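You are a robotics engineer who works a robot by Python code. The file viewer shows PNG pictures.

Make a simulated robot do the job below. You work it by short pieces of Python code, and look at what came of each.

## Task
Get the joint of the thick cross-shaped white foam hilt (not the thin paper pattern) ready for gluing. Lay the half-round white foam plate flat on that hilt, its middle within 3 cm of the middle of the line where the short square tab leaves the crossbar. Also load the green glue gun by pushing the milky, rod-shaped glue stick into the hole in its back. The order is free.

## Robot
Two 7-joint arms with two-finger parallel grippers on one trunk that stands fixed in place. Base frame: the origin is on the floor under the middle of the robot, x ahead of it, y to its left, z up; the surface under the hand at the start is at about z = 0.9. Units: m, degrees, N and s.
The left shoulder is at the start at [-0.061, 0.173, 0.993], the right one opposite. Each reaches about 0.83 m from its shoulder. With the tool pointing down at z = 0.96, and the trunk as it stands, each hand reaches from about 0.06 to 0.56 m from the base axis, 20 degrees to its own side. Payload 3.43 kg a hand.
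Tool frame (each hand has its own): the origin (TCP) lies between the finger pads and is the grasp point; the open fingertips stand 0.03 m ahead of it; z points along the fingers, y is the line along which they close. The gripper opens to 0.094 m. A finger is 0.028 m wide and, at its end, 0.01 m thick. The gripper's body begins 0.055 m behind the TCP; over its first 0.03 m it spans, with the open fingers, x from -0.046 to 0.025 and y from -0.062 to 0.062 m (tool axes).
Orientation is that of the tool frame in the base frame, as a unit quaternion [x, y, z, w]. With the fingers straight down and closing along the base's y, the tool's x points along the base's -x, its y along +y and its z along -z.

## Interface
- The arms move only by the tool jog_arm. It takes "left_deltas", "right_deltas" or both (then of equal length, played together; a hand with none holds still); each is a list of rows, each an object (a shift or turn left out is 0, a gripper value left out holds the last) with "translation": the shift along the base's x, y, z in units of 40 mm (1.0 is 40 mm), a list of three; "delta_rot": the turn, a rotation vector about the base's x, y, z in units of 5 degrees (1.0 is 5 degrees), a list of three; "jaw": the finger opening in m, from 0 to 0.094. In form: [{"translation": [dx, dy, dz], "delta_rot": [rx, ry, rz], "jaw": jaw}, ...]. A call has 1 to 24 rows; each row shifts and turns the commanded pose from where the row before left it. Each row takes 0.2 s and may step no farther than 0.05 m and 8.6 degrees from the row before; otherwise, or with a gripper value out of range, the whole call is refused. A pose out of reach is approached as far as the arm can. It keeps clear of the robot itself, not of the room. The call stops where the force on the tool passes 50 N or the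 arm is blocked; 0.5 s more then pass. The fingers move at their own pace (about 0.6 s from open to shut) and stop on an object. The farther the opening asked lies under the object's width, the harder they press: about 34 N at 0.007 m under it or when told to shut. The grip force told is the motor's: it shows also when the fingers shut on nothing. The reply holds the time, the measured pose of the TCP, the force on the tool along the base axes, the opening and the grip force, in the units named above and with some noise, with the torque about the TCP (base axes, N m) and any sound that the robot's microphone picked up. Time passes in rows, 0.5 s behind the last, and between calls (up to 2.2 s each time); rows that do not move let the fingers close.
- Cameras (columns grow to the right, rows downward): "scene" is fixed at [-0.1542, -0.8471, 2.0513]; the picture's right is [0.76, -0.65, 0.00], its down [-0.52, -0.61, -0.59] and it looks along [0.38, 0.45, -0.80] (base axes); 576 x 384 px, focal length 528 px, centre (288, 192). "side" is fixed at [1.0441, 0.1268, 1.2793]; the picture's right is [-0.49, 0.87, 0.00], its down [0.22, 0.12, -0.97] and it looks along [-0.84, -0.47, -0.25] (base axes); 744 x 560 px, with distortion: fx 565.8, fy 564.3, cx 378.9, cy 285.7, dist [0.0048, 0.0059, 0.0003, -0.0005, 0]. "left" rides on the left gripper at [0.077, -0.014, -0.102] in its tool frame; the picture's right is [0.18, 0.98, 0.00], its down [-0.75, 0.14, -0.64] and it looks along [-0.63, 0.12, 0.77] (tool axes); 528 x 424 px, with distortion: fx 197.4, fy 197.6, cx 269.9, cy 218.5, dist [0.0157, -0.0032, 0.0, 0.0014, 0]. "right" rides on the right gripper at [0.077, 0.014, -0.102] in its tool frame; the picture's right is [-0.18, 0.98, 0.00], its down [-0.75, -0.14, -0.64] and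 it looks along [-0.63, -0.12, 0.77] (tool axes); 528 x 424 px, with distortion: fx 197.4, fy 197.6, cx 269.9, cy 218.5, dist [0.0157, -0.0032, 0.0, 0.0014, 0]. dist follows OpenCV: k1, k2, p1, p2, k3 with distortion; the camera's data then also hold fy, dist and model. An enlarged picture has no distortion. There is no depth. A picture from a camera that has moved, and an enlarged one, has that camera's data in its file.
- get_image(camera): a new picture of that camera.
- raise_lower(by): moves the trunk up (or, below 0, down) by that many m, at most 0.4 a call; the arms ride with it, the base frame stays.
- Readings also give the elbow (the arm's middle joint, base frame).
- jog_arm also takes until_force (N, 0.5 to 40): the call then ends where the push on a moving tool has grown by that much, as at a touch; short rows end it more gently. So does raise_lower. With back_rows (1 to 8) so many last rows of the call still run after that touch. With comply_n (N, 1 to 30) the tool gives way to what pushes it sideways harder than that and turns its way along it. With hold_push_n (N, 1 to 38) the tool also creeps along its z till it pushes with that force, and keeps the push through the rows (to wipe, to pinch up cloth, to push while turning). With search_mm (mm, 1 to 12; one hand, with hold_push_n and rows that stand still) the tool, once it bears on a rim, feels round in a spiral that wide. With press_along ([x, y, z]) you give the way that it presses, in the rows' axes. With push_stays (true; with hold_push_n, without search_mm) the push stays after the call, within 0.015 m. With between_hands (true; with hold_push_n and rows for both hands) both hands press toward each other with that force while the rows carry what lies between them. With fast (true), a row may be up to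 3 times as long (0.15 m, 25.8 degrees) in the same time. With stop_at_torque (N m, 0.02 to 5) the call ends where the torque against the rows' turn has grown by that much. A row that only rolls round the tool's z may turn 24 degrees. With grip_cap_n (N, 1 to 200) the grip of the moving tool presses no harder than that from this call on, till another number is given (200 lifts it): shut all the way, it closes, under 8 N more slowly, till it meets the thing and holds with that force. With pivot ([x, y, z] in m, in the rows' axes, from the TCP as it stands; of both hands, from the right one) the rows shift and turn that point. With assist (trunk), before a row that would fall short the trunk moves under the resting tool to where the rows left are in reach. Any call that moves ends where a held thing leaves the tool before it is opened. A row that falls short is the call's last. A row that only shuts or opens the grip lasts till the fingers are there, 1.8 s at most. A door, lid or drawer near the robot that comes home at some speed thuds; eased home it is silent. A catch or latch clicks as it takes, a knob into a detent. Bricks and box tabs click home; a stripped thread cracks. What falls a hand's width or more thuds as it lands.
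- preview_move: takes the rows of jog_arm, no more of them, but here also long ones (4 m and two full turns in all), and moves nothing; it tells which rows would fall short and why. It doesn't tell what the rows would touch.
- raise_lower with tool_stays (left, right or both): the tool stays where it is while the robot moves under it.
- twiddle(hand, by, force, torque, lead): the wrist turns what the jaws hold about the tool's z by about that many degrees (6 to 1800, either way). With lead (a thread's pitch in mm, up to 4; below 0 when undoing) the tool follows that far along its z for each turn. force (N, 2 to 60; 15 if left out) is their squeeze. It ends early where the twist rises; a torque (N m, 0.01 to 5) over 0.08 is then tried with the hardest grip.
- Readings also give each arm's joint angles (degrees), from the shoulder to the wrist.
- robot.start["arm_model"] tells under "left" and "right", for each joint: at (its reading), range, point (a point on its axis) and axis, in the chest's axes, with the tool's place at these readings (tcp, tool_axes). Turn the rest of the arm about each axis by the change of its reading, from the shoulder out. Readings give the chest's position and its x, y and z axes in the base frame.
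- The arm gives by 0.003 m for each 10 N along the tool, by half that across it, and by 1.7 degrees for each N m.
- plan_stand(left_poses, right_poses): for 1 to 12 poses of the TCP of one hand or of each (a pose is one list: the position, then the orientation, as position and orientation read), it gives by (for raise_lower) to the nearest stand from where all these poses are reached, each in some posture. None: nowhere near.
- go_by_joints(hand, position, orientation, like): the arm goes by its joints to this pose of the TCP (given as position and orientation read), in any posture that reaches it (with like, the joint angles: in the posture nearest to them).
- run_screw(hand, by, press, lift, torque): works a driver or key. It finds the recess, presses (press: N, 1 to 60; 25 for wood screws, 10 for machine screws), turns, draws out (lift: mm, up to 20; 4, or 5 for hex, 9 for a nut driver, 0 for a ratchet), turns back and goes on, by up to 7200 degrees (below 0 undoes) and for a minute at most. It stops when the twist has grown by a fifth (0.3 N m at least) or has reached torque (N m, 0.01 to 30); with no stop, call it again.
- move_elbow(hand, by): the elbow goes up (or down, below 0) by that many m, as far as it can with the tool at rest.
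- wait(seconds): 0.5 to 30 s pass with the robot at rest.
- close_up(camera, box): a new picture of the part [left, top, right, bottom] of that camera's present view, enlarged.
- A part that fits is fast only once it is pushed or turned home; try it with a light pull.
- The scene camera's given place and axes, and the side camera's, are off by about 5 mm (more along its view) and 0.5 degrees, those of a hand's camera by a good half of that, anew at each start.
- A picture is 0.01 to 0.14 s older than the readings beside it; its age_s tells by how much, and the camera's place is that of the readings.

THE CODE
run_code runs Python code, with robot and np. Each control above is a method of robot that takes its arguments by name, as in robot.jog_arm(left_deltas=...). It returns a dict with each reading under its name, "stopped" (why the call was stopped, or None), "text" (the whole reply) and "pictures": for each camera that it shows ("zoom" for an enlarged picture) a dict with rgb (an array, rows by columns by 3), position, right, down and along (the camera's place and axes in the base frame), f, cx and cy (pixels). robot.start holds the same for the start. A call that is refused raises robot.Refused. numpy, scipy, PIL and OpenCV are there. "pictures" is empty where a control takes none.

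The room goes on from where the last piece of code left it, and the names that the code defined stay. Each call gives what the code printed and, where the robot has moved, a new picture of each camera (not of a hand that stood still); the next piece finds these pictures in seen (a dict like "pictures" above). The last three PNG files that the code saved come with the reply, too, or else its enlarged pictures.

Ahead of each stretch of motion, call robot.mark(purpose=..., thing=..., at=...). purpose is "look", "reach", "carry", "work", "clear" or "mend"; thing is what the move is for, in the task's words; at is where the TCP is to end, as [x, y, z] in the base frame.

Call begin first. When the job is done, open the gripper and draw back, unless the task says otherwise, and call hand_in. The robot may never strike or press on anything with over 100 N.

Request:
begin()

```text
The code runs in /workdir/runs/start0.
time: 0.0
left_position: [0.297, -0.011, 1.2102]
left_orientation: [-0.001, 1.0, 0.0, 0.001]
left_force: [1.4, 0.0, -0.2]
left_wrist_torque: [0.0, -0.01, -0.01]
left_opening: 0.0942
left_finger_force: 0.1
left_joint angles: [-56.3, 23.6, -12.4, 54.8, -16.3, 109.2, 38.6]
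left_elbow: [0.0804, 0.1475, 1.2833]
right_position: [0.2349, -0.3593, 1.2099]
right_orientation: [0.0, 1.0, 0.0, 0.0]
right_force: [-0.1, -0.6, -0.3]
right_wrist_torque: [-0.02, -0.03, -0.02]
right_opening: 0.094
right_finger_force: 0.1
right_joint angles: [9.6, -9.0, 4.0, 70.5, -19.0, 106.4, -14.4]
right_elbow: [-0.0319, -0.2781, 1.2998]
trunk travel left (down, up): [-0.271, 0.064]
chest position: [-0.0904, 0.0006, 0.9979]
chest axes: [[0.9887, 0.0002, -0.1502], [-0.0002, 1.0, 0.0], [0.1502, 0.0, 0.9887]]
at 0 s; pictures: scene, right, left, side
```

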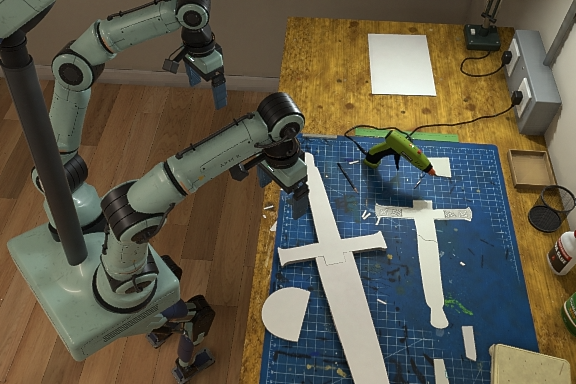

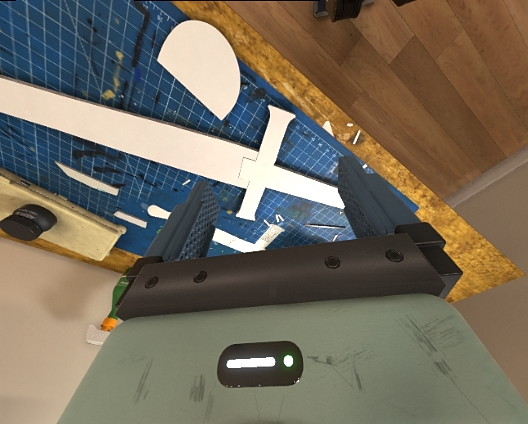

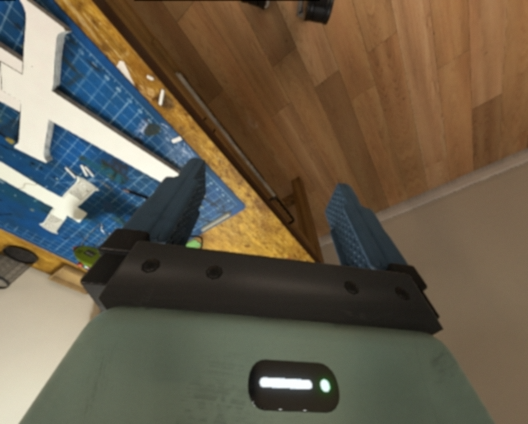

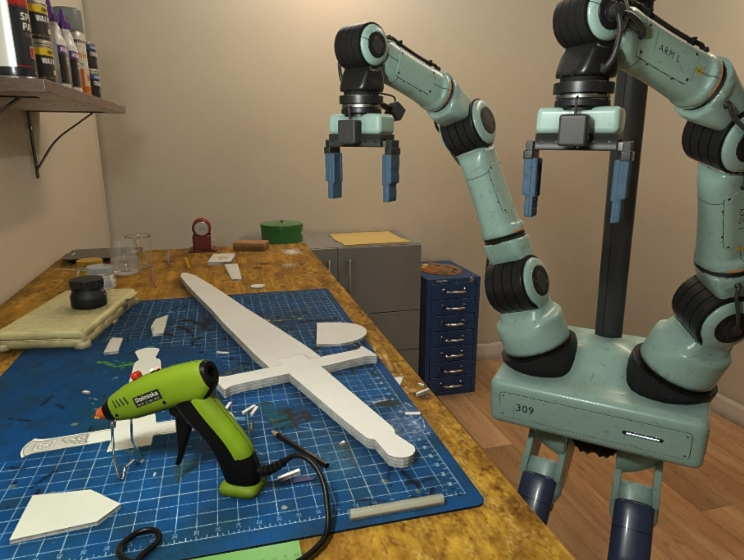

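```python
from PIL import Image
import cv2
print(robot.start.keys())
for k,v in robot.start['pictures'].items():
    print(k,{a:(b if a!='rgb' else b.shape) for a,b in v.items()})
print(robot.start['arm_model'])
Z={}
def cu(name,cam,box):
    r=robot.close_up(camera=cam,box=box)
    p=r['pictures']['zoom']; Z[name]=p
    Image.fromarray(p['rgb']).save(name+'.png')
    print(name,{a:(b if a!='rgb' else b.shape) for a,b in p.items()})
    return p
cu('s_gun','side',[80,330,340,530])
cu('c_gun','scene',[340,110,460,200])
cu('s_stick','side',[320,440,480,560]);
```

```text
dict_keys(['stopped', 'text', 'time', 'left_position', 'left_orientation', 'left_force', 'left_wrist_torque', 'left_opening', 'left_finger_force', 'left_joint angles', 'left_elbow', 'right_position', 'right_orientation', 'right_force', 'right_wrist_torque', 'right_opening', 'right_finger_force', 'right_joint angles', 'right_elbow', 'trunk travel left (down, up)', 'chest position', 'chest axes', 'pictures', 'arm_model'])
scene {'position': array([-0.1542, -0.8471,  2.0513]), 'right': array([ 0.7617, -0.6479,  0.    ]), 'down': array([-0.5214, -0.613 , -0.5936]), 'along': array([ 0.3846,  0.4521, -0.8048]), 'f': 527.5, 'cx': 288.0, 'cy': 192.0, 'age_s': 0.065, 'rgb': (384, 576, 3)}
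right {'position': array([ 0.1563, -0.3438,  1.3116]), 'right': array([ 1.853e-01,  9.826e-01, -2.000e-04]), 'down': array([ 0.7533, -0.1419,  0.6422]), 'along': array([ 0.631 , -0.1192, -0.7665]), 'f': 197.4, 'cx': 269.9, 'cy': 218.5, 'fy': 197.6, 'dist': array([ 0.0157, -0.0032,  0.    ,  0.0014,  0.    ]), 'model': 'radial', 'age_s': 0.048, 'rgb': (424, 528, 3)}
left {'position': array([ 0.2213, -0.0268,  1.3108]), 'right': array([-1.854e-01,  9.826e-01, -7.000e-04]), 'down': array([0.7535, 0.1426, 0.6419]), 'along': array([ 0.6308,  0.1185, -0.7669]), 'f': 197.4, 'cx': 269.9, 'cy': 218.5, 'fy': 197.6, 'dist': array([ 0.0157, -0.0032,  0.    ,  0.0014,  0.    ]), 'model': 'radial', 'age_s': 0.022, 'rgb': (424, 528, 3)}
side {'position': array([1.0441, 0.1268, 1.2793]), 'right': array([-0.4899,  0.8718,  0.    ]), 'down': array([ 0.2179,  0.1224, -0.9683]), 'along': array([-0.8441, -0.4743, -0.2499]), 'f': 565.8, 'cx': 378.9, 'cy': 285.7, 'fy': 564.3, 'dist': array([ 0.0048,  0.0059,  0.0003, -0.0005,  0.    ]), 'model': 'radial', 'age_s': 0.113, 'rgb': (560, 744, 3)}
{'left': {'at': [-56.3, 23.58, -12.45, 54.8, -16.33, 109.23, 38.56], 'range': [[-129.0, 129.0], [-84.0, 118.0], [-147.0, 147.0], [2.0, 147.0], [-164.0, 164.0], [-115.0, 115.0], [-172.0, 172.0]], 'point': [[0.03, 0.1192, -0.1485], [0.03, 0.1734, 0.0], [0.0515, 0.1736, 0.0943], [0.1255, 0.1484, 0.3089], [0.1829, 0.1071, 0.382], [0.3206, -0.0119, 0.4705], [0.3312, -0.0119, 0.4013]], 'axis': [[0.0, 0.3429, 0.9394], [0.832, 0.5212, -0.1902], [-0.222, -0.0016, -0.9751], [0.7028, 0.6929, -0.1611], [-0.6802, 0.5883, -0.4372], [0.616, 0.7821, 0.0941], [-0.1512, 0.0001, 0.9885]], 'slides': [False, False, False, False, False, False, False], 'tcp': [0.3516, -0.012, 0.2678], 'tool_axes': [[-0.9885, -0.0002, -0.1512],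 [-0.0002, 1.0, -0.0002], [0.1512, -0.0001, -0.9885]]}, 'right': {'at': [9.61, -8.97, 4.04, 70.55, -19.0, 106.42, -14.43], 'range': [[-129.0, 129.0], [-84.0, 118.0], [-147.0, 147.0], [2.0, 147.0], [-164.0, 164.0], [-115.0, 115.0], [-172.0, 172.0]], 'point': [[0.03, -0.1192, -0.1485], [0.03, -0.1734, 0.0], [0.0151, -0.2038, 0.0906], [0.0153, -0.2798, 0.3061], [0.082, -0.3114, 0.376], [0.2592, -0.3598, 0.4608], [0.2697, -0.3598, 0.3916]], 'axis': [[0.0, 0.3429, -0.9394], [0.1669, 0.9262, 0.3381], [-0.1538, -0.3142, 0.9368], [0.0978, 0.9386, 0.3309], [0.8759, -0.239, 0.4191], [0.2463, 0.9685, 0.0376], [0.1503, 0.0001, -0.9886]], 'slides': [False, False, False, False, False, False, False], 'tcp': [0.29, -0.3598, 0.2581], 'tool_axes': [[-0.9886, 0.0, -0.1503], [0.0, 1.0, 0.0001], [0.1503, 0.0001, -0.9886]]}}
s_gun {'position': array([1.0441, 0.1268, 1.2793]), 'right': array([-0.4899,  0.8718,  0.    ]), 'down': array([ 0.2179,  0.1224, -0.9683]), 'along': array([-0.8441, -0.4743, -0.2499]), 'f': 1594.1, 'cx': 846.5, 'cy': -124.7, 'age_s': 0.113, 'rgb': (564, 744, 3)}
c_gun {'position': array([-0.1542, -0.8471,  2.0513]), 'right': array([ 0.7617, -0.6479,  0.    ]), 'down': array([-0.5214, -0.613 , -0.5936]), 'along': array([ 0.3846,  0.4521, -0.8048]), 'f': 2250.7, 'cx': -189.9, 'cy': 349.9, 'age_s': 0.065, 'rgb': (384, 576, 3)}
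s_stick {'position': array([1.0441, 0.1268, 1.2793]), 'right': array([-0.4899,  0.8718,  0.    ]), 'down': array([ 0.2179,  0.1224, -0.9683]), 'along': array([-0.8441, -0.4743, -0.2499]), 'f': 2633.0, 'cx': 273.5, 'cy': -716.3, 'age_s': 0.113, 'rgb': (564, 744, 3)}
at 0 s; pictures: s_gun.png, c_gun.png, s_stick.png
```

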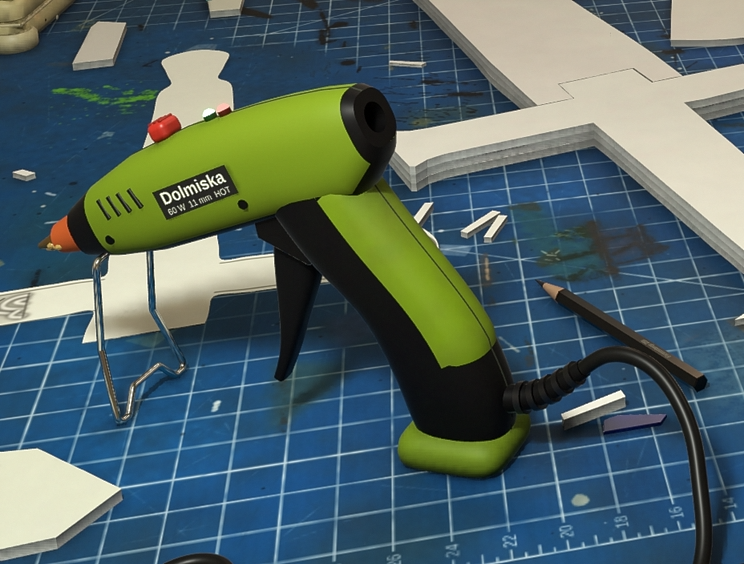

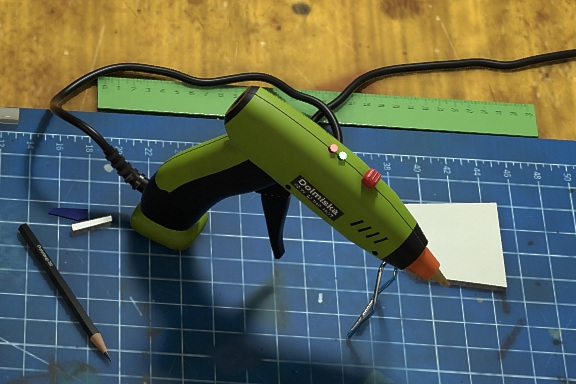

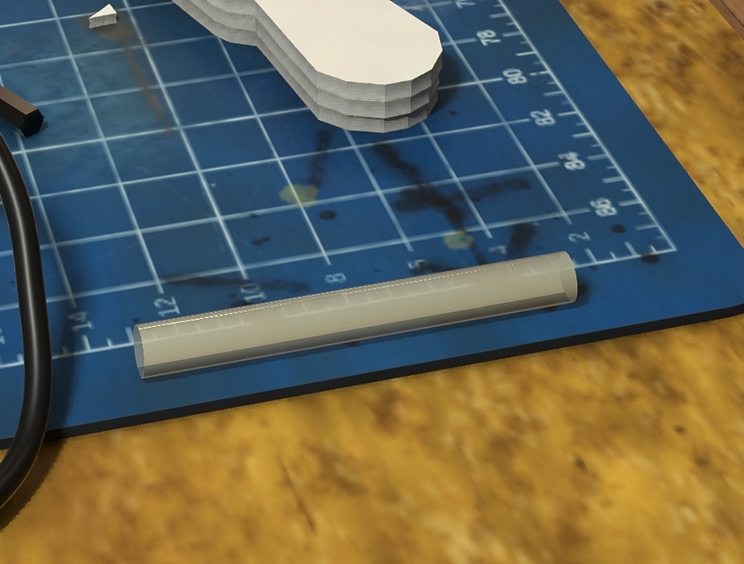

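```python
cu('c_hilt','scene',[250,215,430,355])
cu('s_hilt','side',[220,300,400,420])
cu('c_stick','scene',[280,115,376,179]);
```

```text
c_hilt {'position': array([-0.1542, -0.8471,  2.0513]), 'right': array([ 0.7617, -0.6479,  0.    ]), 'down': array([-0.5214, -0.613 , -0.5936]), 'along': array([ 0.3846,  0.4521, -0.8048]), 'f': 1446.9, 'cx': 145.4, 'cy': -63.1, 'age_s': 0.065, 'rgb': (384, 576, 3)}
s_hilt {'position': array([1.0441, 0.1268, 1.2793]), 'right': array([-0.4899,  0.8718,  0.    ]), 'down': array([ 0.2179,  0.1224, -0.9683]), 'along': array([-0.8441, -0.4743, -0.2499]), 'f': 2340.5, 'cx': 656.5, 'cy': -25.8, 'age_s': 0.113, 'rgb': (564, 744, 3)}
c_stick {'position': array([-0.1542, -0.8471,  2.0513]), 'right': array([ 0.7617, -0.6479,  0.    ]), 'down': array([-0.5214, -0.613 , -0.5936]), 'along': array([ 0.3846,  0.4521, -0.8048]), 'f': 3165.1, 'cx': 48.0, 'cy': 462.0, 'age_s': 0.065, 'rgb': (384, 576, 3)}
at 0 s; pictures: c_hilt.png, s_hilt.png, c_stick.png
```

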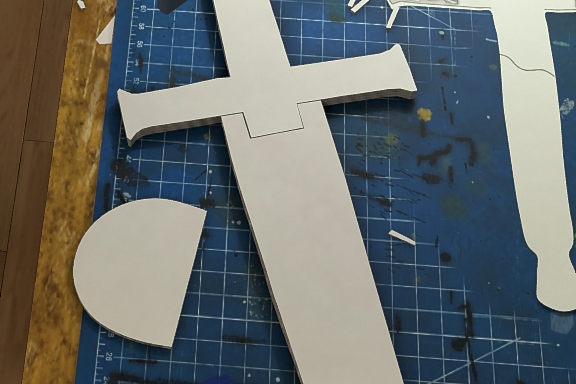

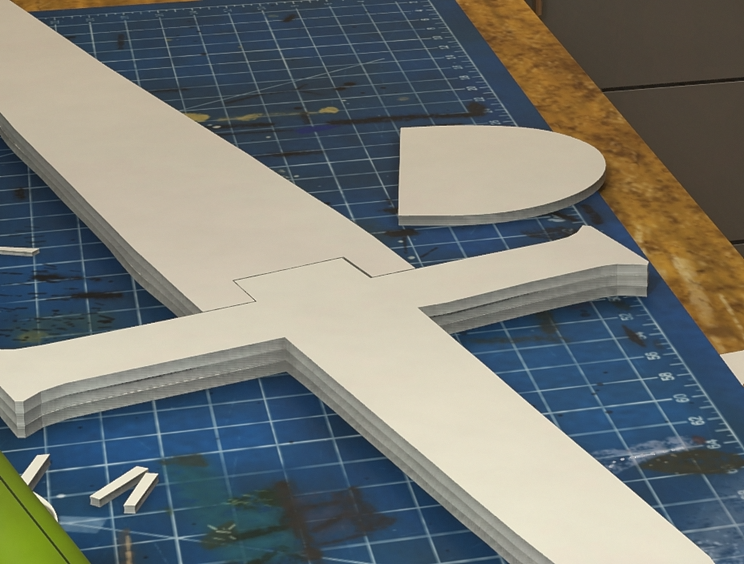

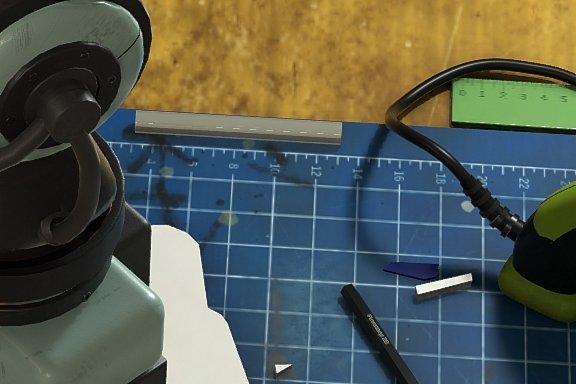

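```python
cu('r_hilt','right',[130,5,360,235])
cu('l_all','left',[20,100,280,300])
cu('s_hole','side',[140,345,264,438]);
```

```text
r_hilt {'position': array([ 0.1563, -0.3438,  1.3116]), 'right': array([ 1.853e-01,  9.826e-01, -2.000e-04]), 'down': array([ 0.7533, -0.1419,  0.6422]), 'along': array([ 0.631 , -0.1192, -0.7665]), 'f': 369.8, 'cx': 310.4, 'cy': 394.1, 'age_s': 0.048, 'rgb': (425, 528, 3)}
l_all {'position': array([ 0.2213, -0.0268,  1.3108]), 'right': array([-1.854e-01,  9.826e-01, -7.000e-04]), 'down': array([0.7535, 0.1426, 0.6419]), 'along': array([ 0.6308,  0.1185, -0.7669]), 'f': 405.3, 'cx': 507.1, 'cy': 249.9, 'age_s': 0.022, 'rgb': (425, 528, 3)}
s_hole {'position': array([1.0441, 0.1268, 1.2793]), 'right': array([-0.4899,  0.8718,  0.    ]), 'down': array([ 0.2179,  0.1224, -0.9683]), 'along': array([-0.8441, -0.4743, -0.2499]), 'f': 3403.7, 'cx': 1434.2, 'cy': -354.9, 'age_s': 0.113, 'rgb': (564, 744, 3)}
at 0 s; pictures: r_hilt.png, l_all.png, s_hole.png
```

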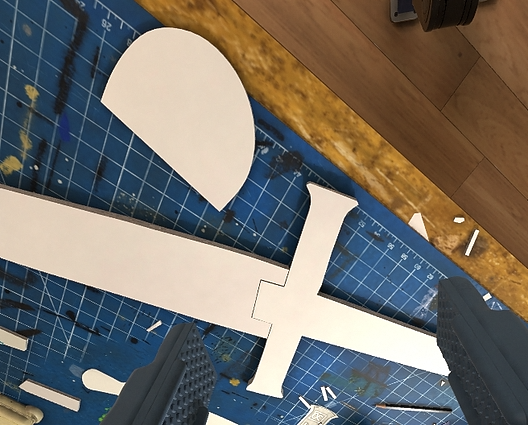

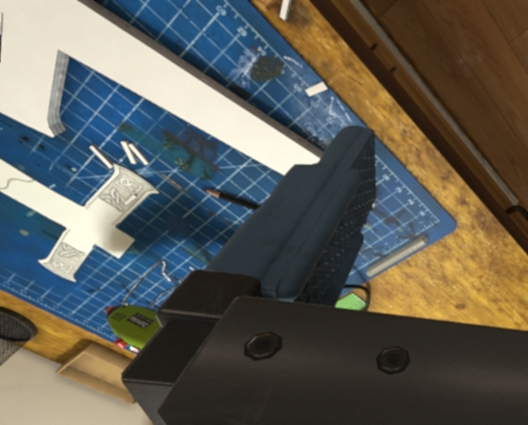

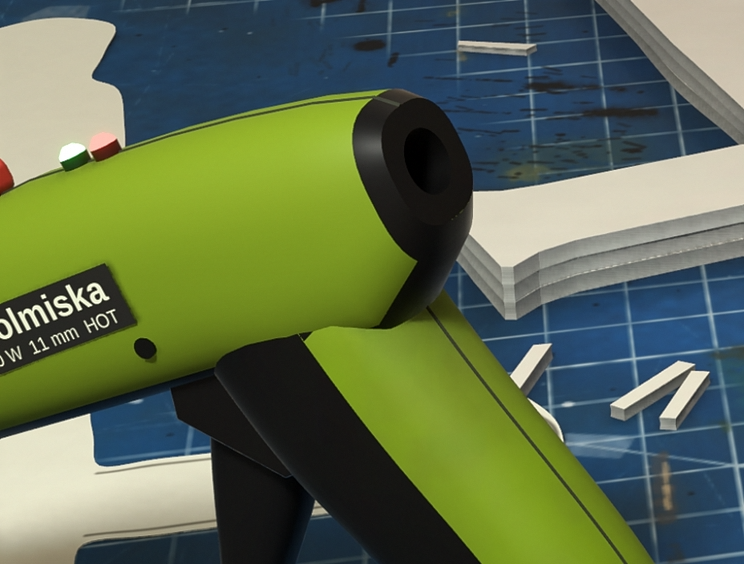

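```python
from scipy.spatial.transform import Rotation as Rot
np.set_printoptions(precision=4,suppress=True)
def ray(p,u,v):
    fy=p.get('fy',p['f'])
    if 'dist' in p:
        K=np.array([[p['f'],0,p['cx']],[0,fy,p['cy']],[0,0,1.]])
        x,y=cv2.undistortPoints(np.array([[[u,v]]],float),K,np.array(p['dist'],float))[0,0]
    else:
        x=(u-p['cx'])/p['f']; y=(v-p['cy'])/fy
    d=x*np.array(p['right'])+y*np.array(p['down'])+np.array(p['along'])
    return np.array(p['position'],float),d/np.linalg.norm(d)
def onz(p,u,v,z):
    o,d=ray(p,u,v); return o+d*(z-o[2])/d[2]
def tri(*obs):
    A=np.zeros((3,3));b=np.zeros(3);rs=[]
    for p,u,v in obs:
        if isinstance(p,str):p=Z[p]
        o,d=ray(p,u,v);M=np.eye(3)-np.outer(d,d);A+=M;b+=M@o;rs.append((o,M))
    x=np.linalg.solve(A,b)
    return x,np.array([np.linalg.norm(M@(x-o)) for o,M in rs])
def proj(p,X):
    X=np.array(X,float)-p['position']
    c=np.array([X@p['right'],X@p['down'],X@p['along']])
    x,y=c[0]/c[2],c[1]/c[2]
    if 'dist' in p:
        k1,k2,p1,p2,k3=p['dist'];r2=x*x+y*y;g=1+k1*r2+k2*r2*r2+k3*r2**3
        x,y=x*g+2*p1*x*y+p2*(r2+2*x*x),y*g+p1*(r2+2*y*y)+2*p2*x*y
    return np.array([p['cx']+p['f']*x,p['cy']+p.get('fy',p['f'])*y])
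print('plate c1',tri(('c_hilt',207,211),('s_hilt',398.5,215.5),('r_hilt',220,211)))
print('plate c2',tri(('c_hilt',172,346),('s_hilt',401,128),('r_hilt',101,102)))
print('tab a',tri(('c_hilt',243,112),('s_hilt',373,277),('r_hilt',283,286)))
print('tab b',tri(('c_hilt',297,103),('s_hilt',256,301),('r_hilt',272,324)))
print('tab c',tri(('c_hilt',250,138),('s_hilt',343,258),('r_hilt',260,281)))
print('tab d',tri(('c_hilt',303,128),('s_hilt',234,281),('r_hilt',251,318)))
print('stick a',tri(('c_stick',135,121),('s_stick',572,277),('l_all',425,240)))
print('stick b',tri(('c_stick',341,132),('s_stick',140,352),('l_all',367,273)))
print('nozzle',tri(('c_gun',447,285),('s_gun',40,245)))
print('green led',tri(('c_gun',343,155),('s_gun',209,111)))
print('red led',tri(('c_gun',334,148),('s_gun',223,107)))
print('switch',tri(('c_gun',372,177),('s_gun',163,122)))
print('back top',tri(('c_gun',256,88),('s_gun',354,86)))
print('pencil tip',tri(('c_gun',110,360),('s_gun',536,280)))
```

```text
plate c1 (array([ 0.2387, -0.4578,  0.9094]), array([0.0063, 0.003 , 0.0072]))
plate c2 (array([ 0.1373, -0.5286,  0.9098]), array([0.0062, 0.0032, 0.0071]))
tab a (array([ 0.3234, -0.4109,  0.9194]), array([0.0061, 0.0023, 0.0061]))
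tab b (array([ 0.3673, -0.4355,  0.9192]), array([0.0056, 0.0028, 0.0063]))
tab c (array([ 0.3119, -0.4343,  0.9191]), array([0.005 , 0.0024, 0.0053]))
tab d (array([ 0.3543, -0.4574,  0.9189]), array([0.005 , 0.0026, 0.0056]))
stick a (array([ 0.5559, -0.0719,  0.9092]), array([0.004 , 0.0026, 0.0021]))
stick b (array([ 0.6266, -0.1441,  0.9102]), array([0.003 , 0.0027, 0.0005]))
nozzle (array([ 0.6889, -0.4532,  0.97  ]), array([0.0015, 0.0015]))
green led (array([ 0.6651, -0.3722,  1.037 ]), array([0.0024, 0.0024]))
red led (array([ 0.6633, -0.366 ,  1.0393]), array([0.0024, 0.0024]))
switch (array([ 0.6707, -0.3922,  1.0303]), array([0.002, 0.002]))
back top (array([ 0.6506, -0.3096,  1.0545]), array([0.0036, 0.0036]))
pencil tip (array([ 0.5283, -0.3322,  0.9096]), array([0.0022, 0.0022]))
at 0 s; pictures: none, as the robot has not moved
```

```python
cu('r_plate','right',[140,10,260,130])
cu('c_plate','scene',[238,280,334,344])
cu('s_plate','side',[280,290,404,383])
def outline(p,seed,tol=22):
    im=cv2.GaussianBlur(p['rgb'],(3,3),0)
    m=np.zeros((im.shape[0]+2,im.shape[1]+2),np.uint8)
    cv2.floodFill(im.copy(),m,seed,0,(tol,)*3,(tol*2,)*3,cv2.FLOODFILL_MASK_ONLY|cv2.FLOODFILL_FIXED_RANGE|(255<<8)|4)
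    m=m[1:-1,1:-1]
    cs,_=cv2.findContours(m,cv2.RETR_EXTERNAL,cv2.CHAIN_APPROX_NONE)
    return max(cs,key=cv2.contourArea)[:,0,:]
OUT={}
for n in ['r_plate','c_plate','s_plate']:
    p=Z[n]; s=proj(p,[0.165,-0.46,0.909]).astype(int)
    c=outline(p,(int(s[0]),int(s[1])),35)
    P=np.array([onz(p,u+.5,v+.5,0.909) for u,v in c])[:,:2]; OUT[n]=P
    ws=[(np.ptp(P@[np.cos(a),np.sin(a)]),np.degrees(a)) for a in np.radians(np.arange(0,180,.5))]
    M=cv2.moments((P*1000).astype(np.float32))
    print(n,min(ws),max(ws),M['m10']/M['m00'],M['m01']/M['m00'])
```

```text
r_plate {'position': array([ 0.1563, -0.3438,  1.3116]), 'right': array([ 0.1853,  0.9826, -0.0002]), 'down': array([ 0.7533, -0.1419,  0.6422]), 'along': array([ 0.631 , -0.1192, -0.7665]), 'f': 711.9, 'cx': 514.9, 'cy': 741.5, 'age_s': 0.048, 'rgb': (425, 528, 3)}
c_plate {'position': array([-0.1542, -0.8471,  2.0513]), 'right': array([ 0.7617, -0.6479,  0.    ]), 'down': array([-0.5214, -0.613 , -0.5936]), 'along': array([ 0.3846,  0.4521, -0.8048]), 'f': 3165.1, 'cx': 300.0, 'cy': -528.0, 'age_s': 0.065, 'rgb': (384, 576, 3)}
s_plate {'position': array([1.0441, 0.1268, 1.2793]), 'right': array([-0.4899,  0.8718,  0.    ]), 'down': array([ 0.2179,  0.1224, -0.9683]), 'along': array([-0.8441, -0.4743, -0.2499]), 'f': 3397.0, 'cx': 593.4, 'cy': -23.8, 'age_s': 0.113, 'rgb': (564, 744, 3)}
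r_plate (np.float64(0.09728462780144592), np.float64(124.49999999999999)) (np.float64(0.13349496303825048), np.float64(5.0)) 160.0131714983507 -451.8638504749925
c_plate (np.float64(0.09785727499198171), np.float64(125.00000000000001)) (np.float64(0.1342730279304783), np.float64(6.000000000000001)) 166.04396212021817 -463.19466611728006
s_plate (np.float64(0.09869770864507721), np.float64(125.00000000000001)) (np.float64(0.13554949027619034), np.float64(58.5)) 154.57189880161636 -464.2689507980808
at 0 s; pictures: r_plate.png, c_plate.png, s_plate.png
```

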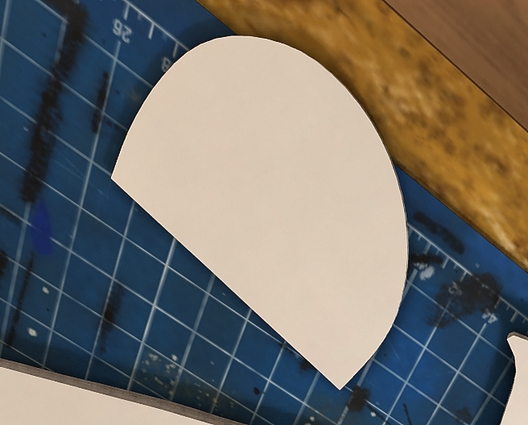

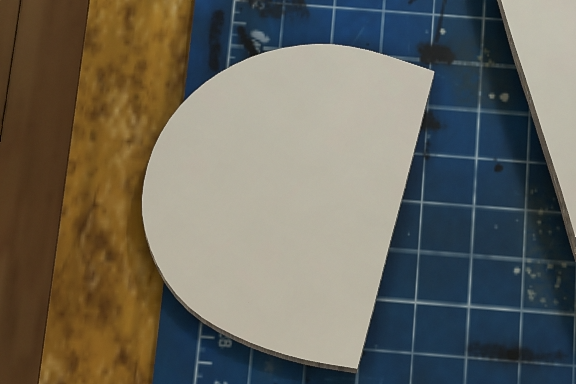

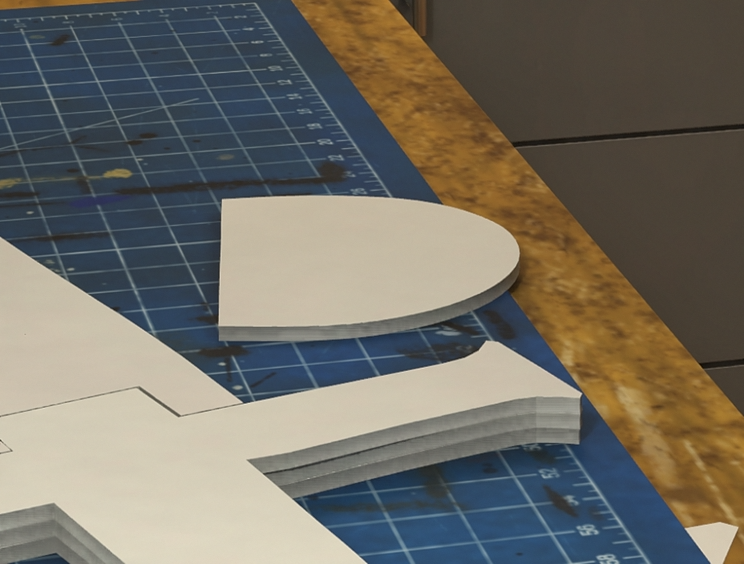

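```python
cu('s_fing','side',[510,125,650,230])
cu('c_fing','scene',[160,45,256,109])
cu('r_fing','right',[150,130,420,300])
def quat(z,y):
    z=np.array(z,float);z/=np.linalg.norm(z);y=np.array(y,float);y-=z*(y@z);y/=np.linalg.norm(y)
    return Rot.from_matrix(np.c_[np.cross(y,z),y,z]).as_quat()
for x in [0.5,0.54,0.58,0.62,0.66,0.70]:
    r=robot.plan_stand(right_poses=[[x,-0.35,1.03,*map(float,quat([0,0,-1],[0.96,0.26,0]))]])
    print(x,r['text'])
```

```text
s_fing {'position': array([1.0441, 0.1268, 1.2793]), 'right': array([-0.4899,  0.8718,  0.    ]), 'down': array([ 0.2179,  0.1224, -0.9683]), 'along': array([-0.8441, -0.4743, -0.2499]), 'f': 3010.9, 'cx': -697.9, 'cy': 859.4, 'age_s': 0.113, 'rgb': (564, 744, 3)}
c_fing {'position': array([-0.1542, -0.8471,  2.0513]), 'right': array([ 0.7617, -0.6479,  0.    ]), 'down': array([-0.5214, -0.613 , -0.5936]), 'along': array([ 0.3846,  0.4521, -0.8048]), 'f': 3165.1, 'cx': 768.0, 'cy': 882.0, 'age_s': 0.065, 'rgb': (384, 576, 3)}
r_fing {'position': array([ 0.1563, -0.3438,  1.3116]), 'right': array([ 0.1853,  0.9826, -0.0002]), 'down': array([ 0.7533, -0.1419,  0.6422]), 'along': array([ 0.631 , -0.1192, -0.7665]), 'f': 388.9, 'cx': 235.4, 'cy': 219.2, 'age_s': 0.048, 'rgb': (425, 528, 3)}
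0.5 by: None
0.54 by: None
0.58 by: None
0.62 by: None
0.66 by: None
0.7 by: None
at 0 s; pictures: scene, side, s_fing.png, c_fing.png, r_fing.png
```

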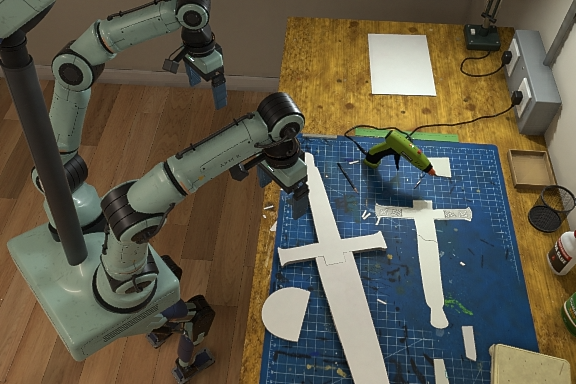

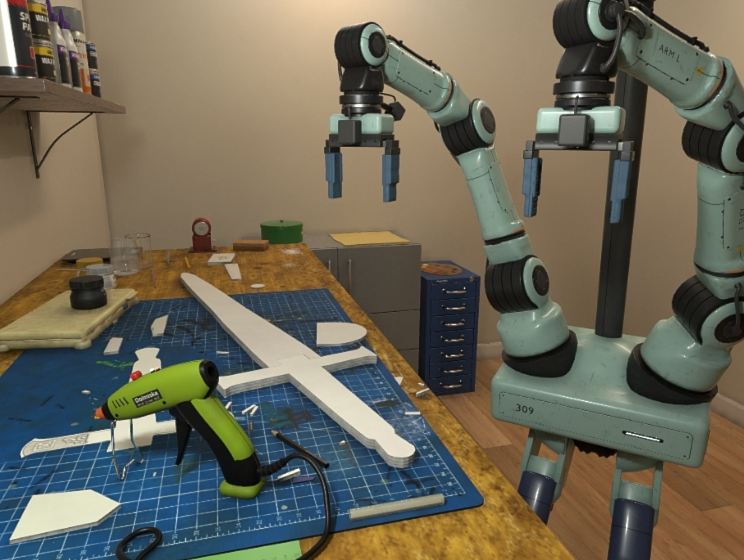

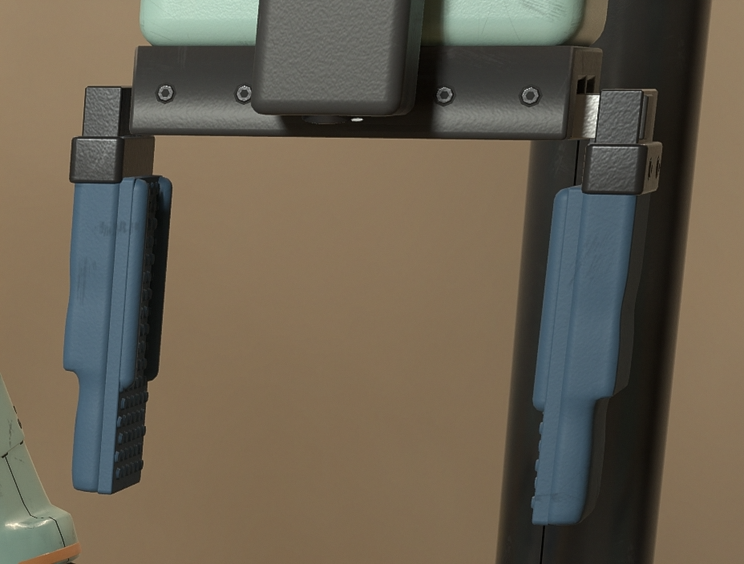

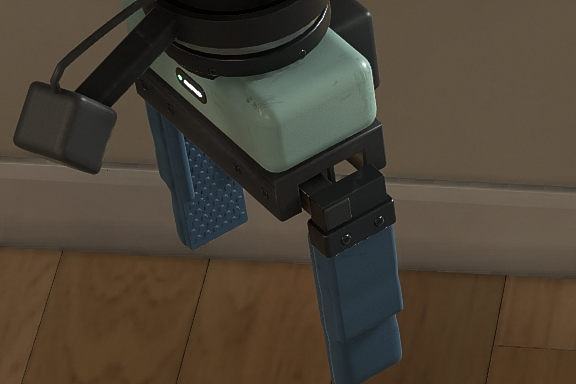

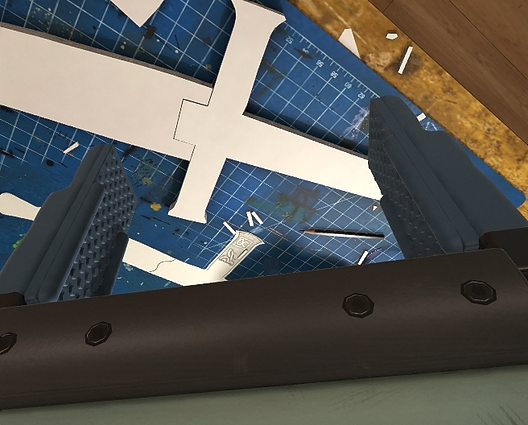

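```python
zm=0.903
print(onz(Z['s_stick'],677,250,zm), onz(Z['s_stick'],497,278,zm),onz(Z['s_stick'],76,354,zm))
# tiles of close ups for each camera
T={'scene':[], 'side':[], 'right':[], 'left':[]}
def tile(cam,box):
    p=robot.close_up(camera=cam,box=box)['pictures']['zoom']; T[cam].append(p); return p
for x in (252,396):
    for y in (108,200,288): tile('scene',[x,y,x+144,y+96])
for x in (0,160,320):
    for y in (280,420): tile('side',[x,y,x+186,y+140])
for b in ([0,0,176,141],[150,60,326,201],[0,110,176,251],[200,130,376,271]): tile('right',b)
for b in ([0,0,176,141],[0,120,176,261],[100,110,276,251]): tile('left',b)
O=onz(Z['s_stick'],677,250,zm); eu=onz(Z['s_stick'],76,354,zm)-O; eu/=np.linalg.norm(eu); ev=np.array([eu[1],-eu[0],0]); print(O,eu,ev)
def projN(p,X):
    X=np.array(X,float)-p['position']
    c=np.stack([X@p['right'],X@p['down'],X@p['along']],-1)
    x,y=c[...,0]/c[...,2],c[...,1]/c[...,2]
    if 'dist' in p:
        k1,k2,p1,p2,k3=p['dist'];r2=x*x+y*y;g=1+k1*r2+k2*r2*r2+k3*r2**3
        x,y=x*g+2*p1*x*y+p2*(r2+2*x*x),y*g+p1*(r2+2*y*y)+2*p2*x*y
    return np.stack([p['cx']+p['f']*x,p['cy']+p.get('fy',p['f'])*y],-1)
def ortho(ps,O,eu,ev,ur=(-0.08,0.62),vr=(-0.04,0.86),s=0.001):
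    U,V=np.meshgrid(np.arange(*ur,s),np.arange(*vr,s))
    X=O+U[...,None]*eu+V[...,None]*ev
    out=np.zeros(U.shape+(3,),np.uint8)
    for p in ps:
        q=projN(p,X).astype(np.float32)-0.5
        h,w=p['rgb'].shape[:2]
        m=(q[...,0]>0)&(q[...,0]<w-1)&(q[...,1]>0)&(q[...,1]<h-1)
        out[m]=cv2.remap(p['rgb'],q[...,0],q[...,1],cv2.INTER_LINEAR)[m]
    return out
Image.fromarray(np.hstack([ortho(T[c],O,eu,ev) for c in ('scene','side')])).save('o1.png')
Image.fromarray(np.hstack([ortho(T[c],O,eu,ev) for c in ('right','left')])).save('o2.png')
```

```text
[ 0.5224 -0.0571  0.903 ] [ 0.553  -0.0897  0.903 ] [ 0.6238 -0.1597  0.903 ]
[ 0.5224 -0.0571  0.903 ] [ 0.703  -0.7112  0.    ] [-0.7112 -0.703   0.    ]
at 0 s; pictures: o1.png, o2.png
```

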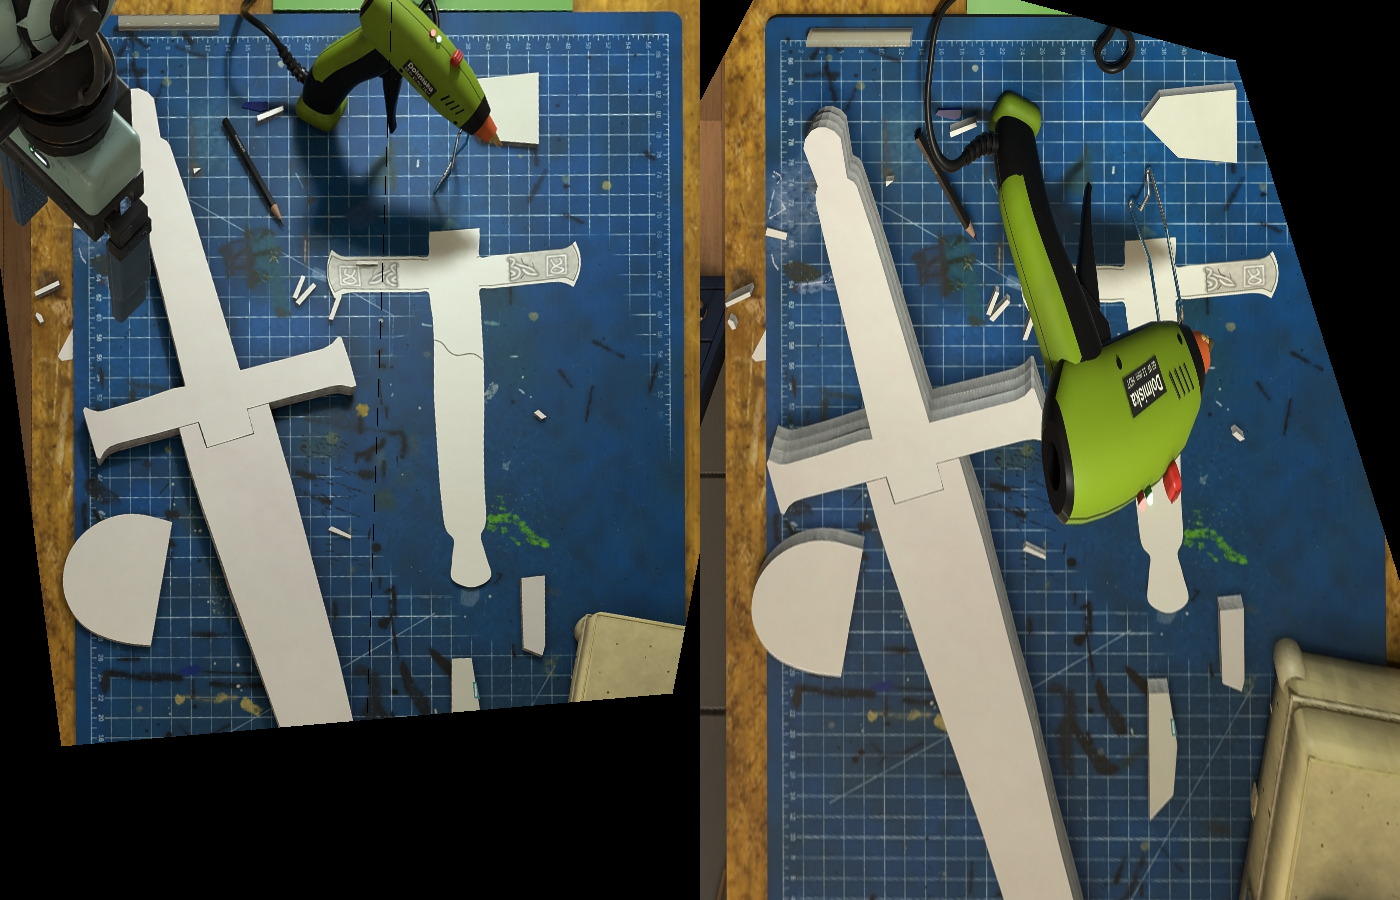

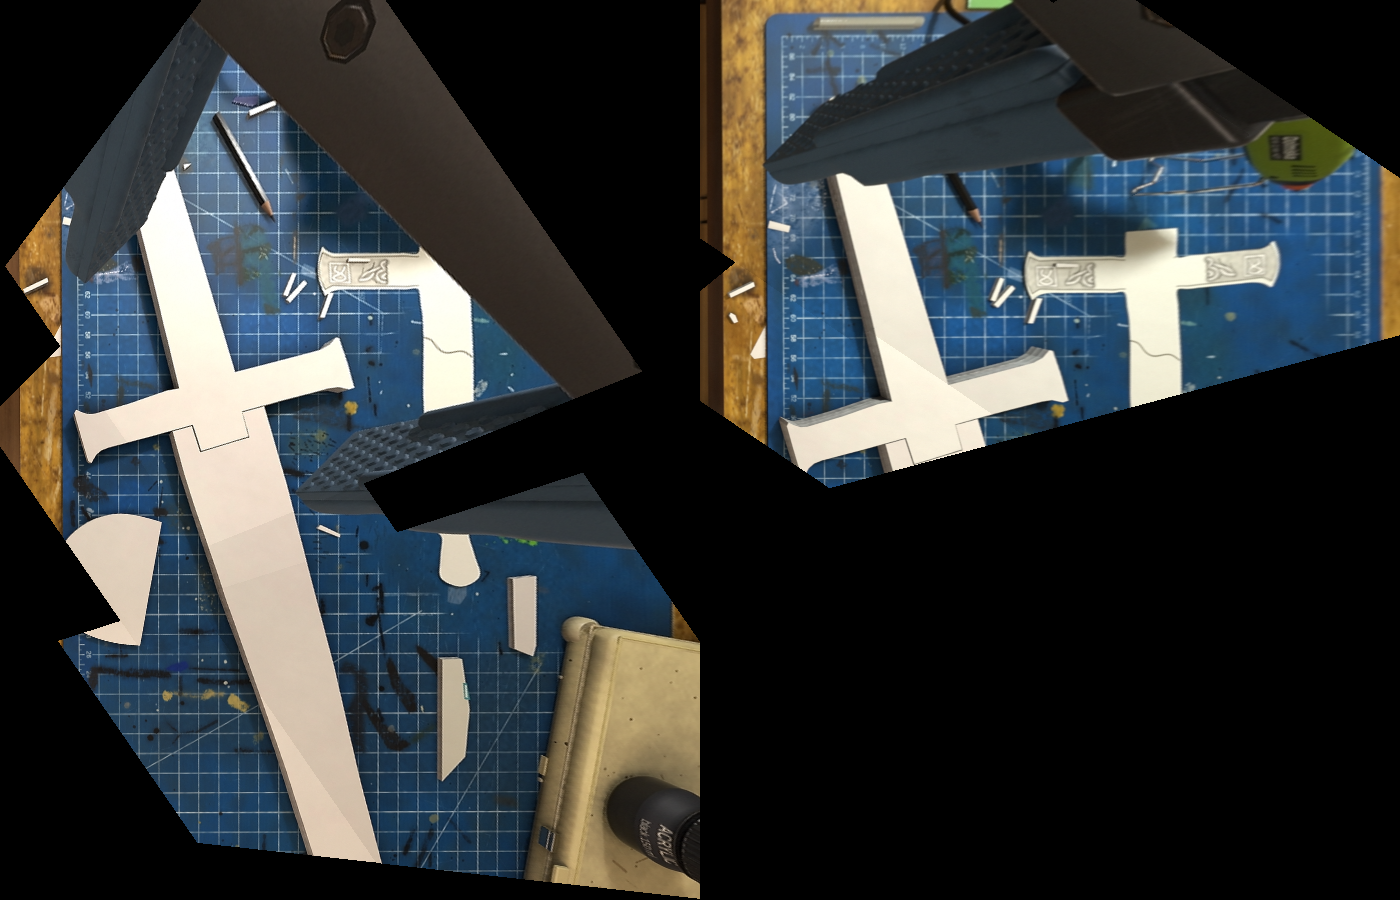

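```python
from scipy.optimize import least_squares
from scipy import ndimage as ndi
def findX(p,X0,eu,ev,h=0.006,s=0.00025):
    g=np.arange(-h,h+s/2,s);U,V=np.meshgrid(g,g)
    q=projN(p,X0+U[...,None]*eu+V[...,None]*ev).astype(np.float32)-0.5
    H,W=p['rgb'].shape[:2]
    if (X0-p['position'])@p['along']<0.02: return None
    if q[...,0].min()<1 or q[...,1].min()<1 or q[...,0].max()>W-2 or q[...,1].max()>H-2: return None
    im=cv2.remap(p['rgb'],q[...,0],q[...,1],cv2.INTER_LINEAR).astype(float)
    if np.mean(im[...,2]>im[...,0]+18)<0.97: return None
    I=im[...,0]+im[...,1]; o=[]
    for ax in (0,1):
        pr=ndi.gaussian_filter1d(np.median(I,axis=ax),1.5); pr=pr-np.median(pr); k=pr.argmax()
        if k<5 or k>len(g)-6 or pr[k]<14: return None
        rest=np.r_[pr[:max(k-9,0)],pr[k+10:]]
        if rest.max()>0.45*pr[k]: return None
        w=np.clip(pr[k-5:k+6]-0.4*pr[k],0,None); o.append((w*g[k-5:k+6]).sum()/w.sum())
    return X0+o[0]*eu+o[1]*ev
init={'scene':[((0,0),(92,34)),((.57,0),(668,34)),((.270,.373),(362,411)),((.159,.663),(251,705))],
      'side':[((0,0),(80,40)),((.144,0),(224,40)),((.159,.663),(233,724))],
      'right':[((0,0),(80,30)),((.270,.373),(351,410)),((.159,.663),(238,702))],
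      'left':[((0,0),(83,35)),((.270,.373),(357,410)),((.2,0),(286,35))]}
OBS={}
for c in T:
    a=np.array([[*m,1] for m,_ in init[c]]);b=np.array([q for _,q in init[c]])*0.001+[-.08,-.04]
    Hm=np.vstack([np.linalg.lstsq(a,b,rcond=None)[0].T,[0,0,1]])
    for it in range(3):
        ob=[]
        for u in np.arange(.02,.561,.02):
            for v in np.arange(.03,.85,.02):
                w=Hm@[u,v,1];w=w[:2]/w[2];X0=O+w[0]*eu+w[1]*ev
                for p in T[c]:
                    X=findX(p,X0,eu,ev)
                    if X is not None: ob.append([u,v,(X-O)@eu,(X-O)@ev,*X]);break
        ob=np.array(ob)
        Hm,inl=cv2.findHomography(ob[:,:2],ob[:,2:4],cv2.RANSAC,0.0007)
        print(c,it,len(ob),inl.sum())
    OBS[c]=ob[inl[:,0]>0]
    for nm,q in init[c]:
        w=np.linalg.inv(Hm)@[q[0]*.001-.08,q[1]*.001-.04,1];print('  ',nm,w[:2]/w[2])
```

```text
scene 0 19 18
scene 1 121 121
scene 2 258 258
   (0, 0) [ 0.0047 -0.0135]
   (0.57, 0) [ 0.5801 -0.01  ]
   (0.27, 0.373) [0.2724 0.3652]
   (0.159, 0.663) [0.16   0.6583]
side 0 18 16
side 1 82 54
side 2 293 293
   (0, 0) [ 0.0197 -0.0103]
   (0.144, 0) [ 0.1628 -0.0102]
   (0.159, 0.663) [0.1686 0.6598]
right 0 106 104
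right 1 214 213
right 2 213 213
   (0, 0) [ 0.0037 -0.0115]
   (0.27, 0.373) [0.2728 0.3665]
   (0.159, 0.663) [0.1598 0.6588]
Traceback (most recent call last):
  File "code8", line 37, in <module>
    Hm,inl=cv2.findHomography(ob[:,:2],ob[:,2:4],cv2.RANSAC,0.0007)
           ~~~~~~~~~~~~~~~~~~^^^^^^^^^^^^^^^^^^^^^^^^^^^^^^^^^^^^^^
cv2.error: OpenCV(4.12.0) /io/opencv/modules/calib3d/src/fundam.cpp:390: error: (-28:Unknown error code -28) The input arrays should have at least 4 corresponding point sets to calculate Homography in function 'findHomography'
at 0 s; pictures: none, as the robot has not moved
```

```python
init={'scene':[((0.004,-.003),(92,34)),((.58,0),(668,34)),((.2726,.376),(362,411)),((.16,.6686),(251,705))],
      'side':[((0,0),(80,40)),((.143,0),(224,40)),((.16,.6686),(236,724))],
      'right':[((0.004,-.0015),(80,30)),((.2726,.376),(351,410)),((.16,.6686),(238,702))],
      'left':[((0,0),(83,35)),((.2726,.376),(357,410)),((.2,0),(286,35))]}
OBS={};HM={}
for c in T:
    a=np.array([[*m,1] for m,_ in init[c]]);b=np.array([q for _,q in init[c]])*0.001+[-.08,-.04]
    Hm=np.vstack([np.linalg.lstsq(a,b,rcond=None)[0].T,[0,0,1]])
    for it in range(4):
        ob=[]
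        for u in np.arange(.02,.561,.02):
            for v in np.arange(.02,.85,.02):
                w=Hm@[u,v,1];w=w[:2]/w[2];X0=O+w[0]*eu+w[1]*ev
                for p in T[c]:
                    X=findX(p,X0,eu,ev)
                    if X is not None: ob.append([u,v,(X-O)@eu,(X-O)@ev,*X]);break
        ob=np.array(ob)
        Hm,inl=cv2.findHomography(ob[:,:2],ob[:,2:4],cv2.RANSAC,0.0007)
        print(c,it,len(ob),inl.sum())
    OBS[c]=ob[inl[:,0]>0];HM[c]=Hm
    for nm,q in init[c]:
        w=np.linalg.inv(Hm)@[q[0]*.001-.08,q[1]*.001-.04,1];print('  ',nm,w[:2]/w[2])
for c,q in (('scene',(478,229)),('side',(475,238)),('left',(476,229))):
    w=np.linalg.inv(HM[c])@[q[0]*.001-.08,q[1]*.001-.04,1];print(c,w[:2]/w[2])
cu('s_fingR','side',[300,120,424,213]);cu('c_fingR','scene',[246,165,342,229]);cu('c_fingL','scene',[160,55,256,119]);
```

```text
scene 0 276 276
scene 1 276 276
scene 2 276 276
scene 3 276 276
   (0.004, -0.003) [ 0.0047 -0.0035]
   (0.58, 0) [0.5801 0.    ]
   (0.2726, 0.376) [0.2724 0.3752]
   (0.16, 0.6686) [0.16   0.6683]
side 0 147 141
side 1 286 286
side 2 284 284
side 3 284 284
   (0, 0) [-0.0003 -0.0004]
   (0.143, 0) [ 0.1428 -0.0002]
   (0.16, 0.6686) [0.1516 0.6698]
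right 0 216 215
right 1 213 213
right 2 214 214
right 3 213 213
   (0.004, -0.0015) [ 0.0037 -0.0016]
   (0.2726, 0.376) [0.2728 0.3765]
   (0.16, 0.6686) [0.1598 0.6688]
left 0 116 115
left 1 118 118
left 2 118 118
left 3 118 118
   (0, 0) [ 0.0014 -0.0011]
   (0.2726, 0.376) [0.2718 0.3736]
   (0.2, 0) [0.2027 0.0003]
scene [0.3893 0.1939]
side [0.39   0.1945]
left [0.3904 0.1943]
s_fingR {'position': array([1.0441, 0.1268, 1.2793]), 'right': array([-0.4899,  0.8718,  0.    ]), 'down': array([ 0.2179,  0.1224, -0.9683]), 'along': array([-0.8441, -0.4743, -0.2499]), 'f': 3394.7, 'cx': 473.2, 'cy': 999.1, 'age_s': 0.113, 'rgb': (564, 744, 3)}
c_fingR {'position': array([-0.1542, -0.8471,  2.0513]), 'right': array([ 0.7617, -0.6479,  0.    ]), 'down': array([-0.5214, -0.613 , -0.5936]), 'along': array([ 0.3846,  0.4521, -0.8048]), 'f': 3165.1, 'cx': 252.0, 'cy': 162.0, 'age_s': 0.065, 'rgb': (384, 576, 3)}
c_fingL {'position': array([-0.1542, -0.8471,  2.0513]), 'right': array([ 0.7617, -0.6479,  0.    ]), 'down': array([-0.5214, -0.613 , -0.5936]), 'along': array([ 0.3846,  0.4521, -0.8048]), 'f': 3165.1, 'cx': 768.0, 'cy': 822.0, 'age_s': 0.065, 'rgb': (384, 576, 3)}
at 0 s; pictures: s_fingR.png, c_fingR.png, c_fingL.png
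```

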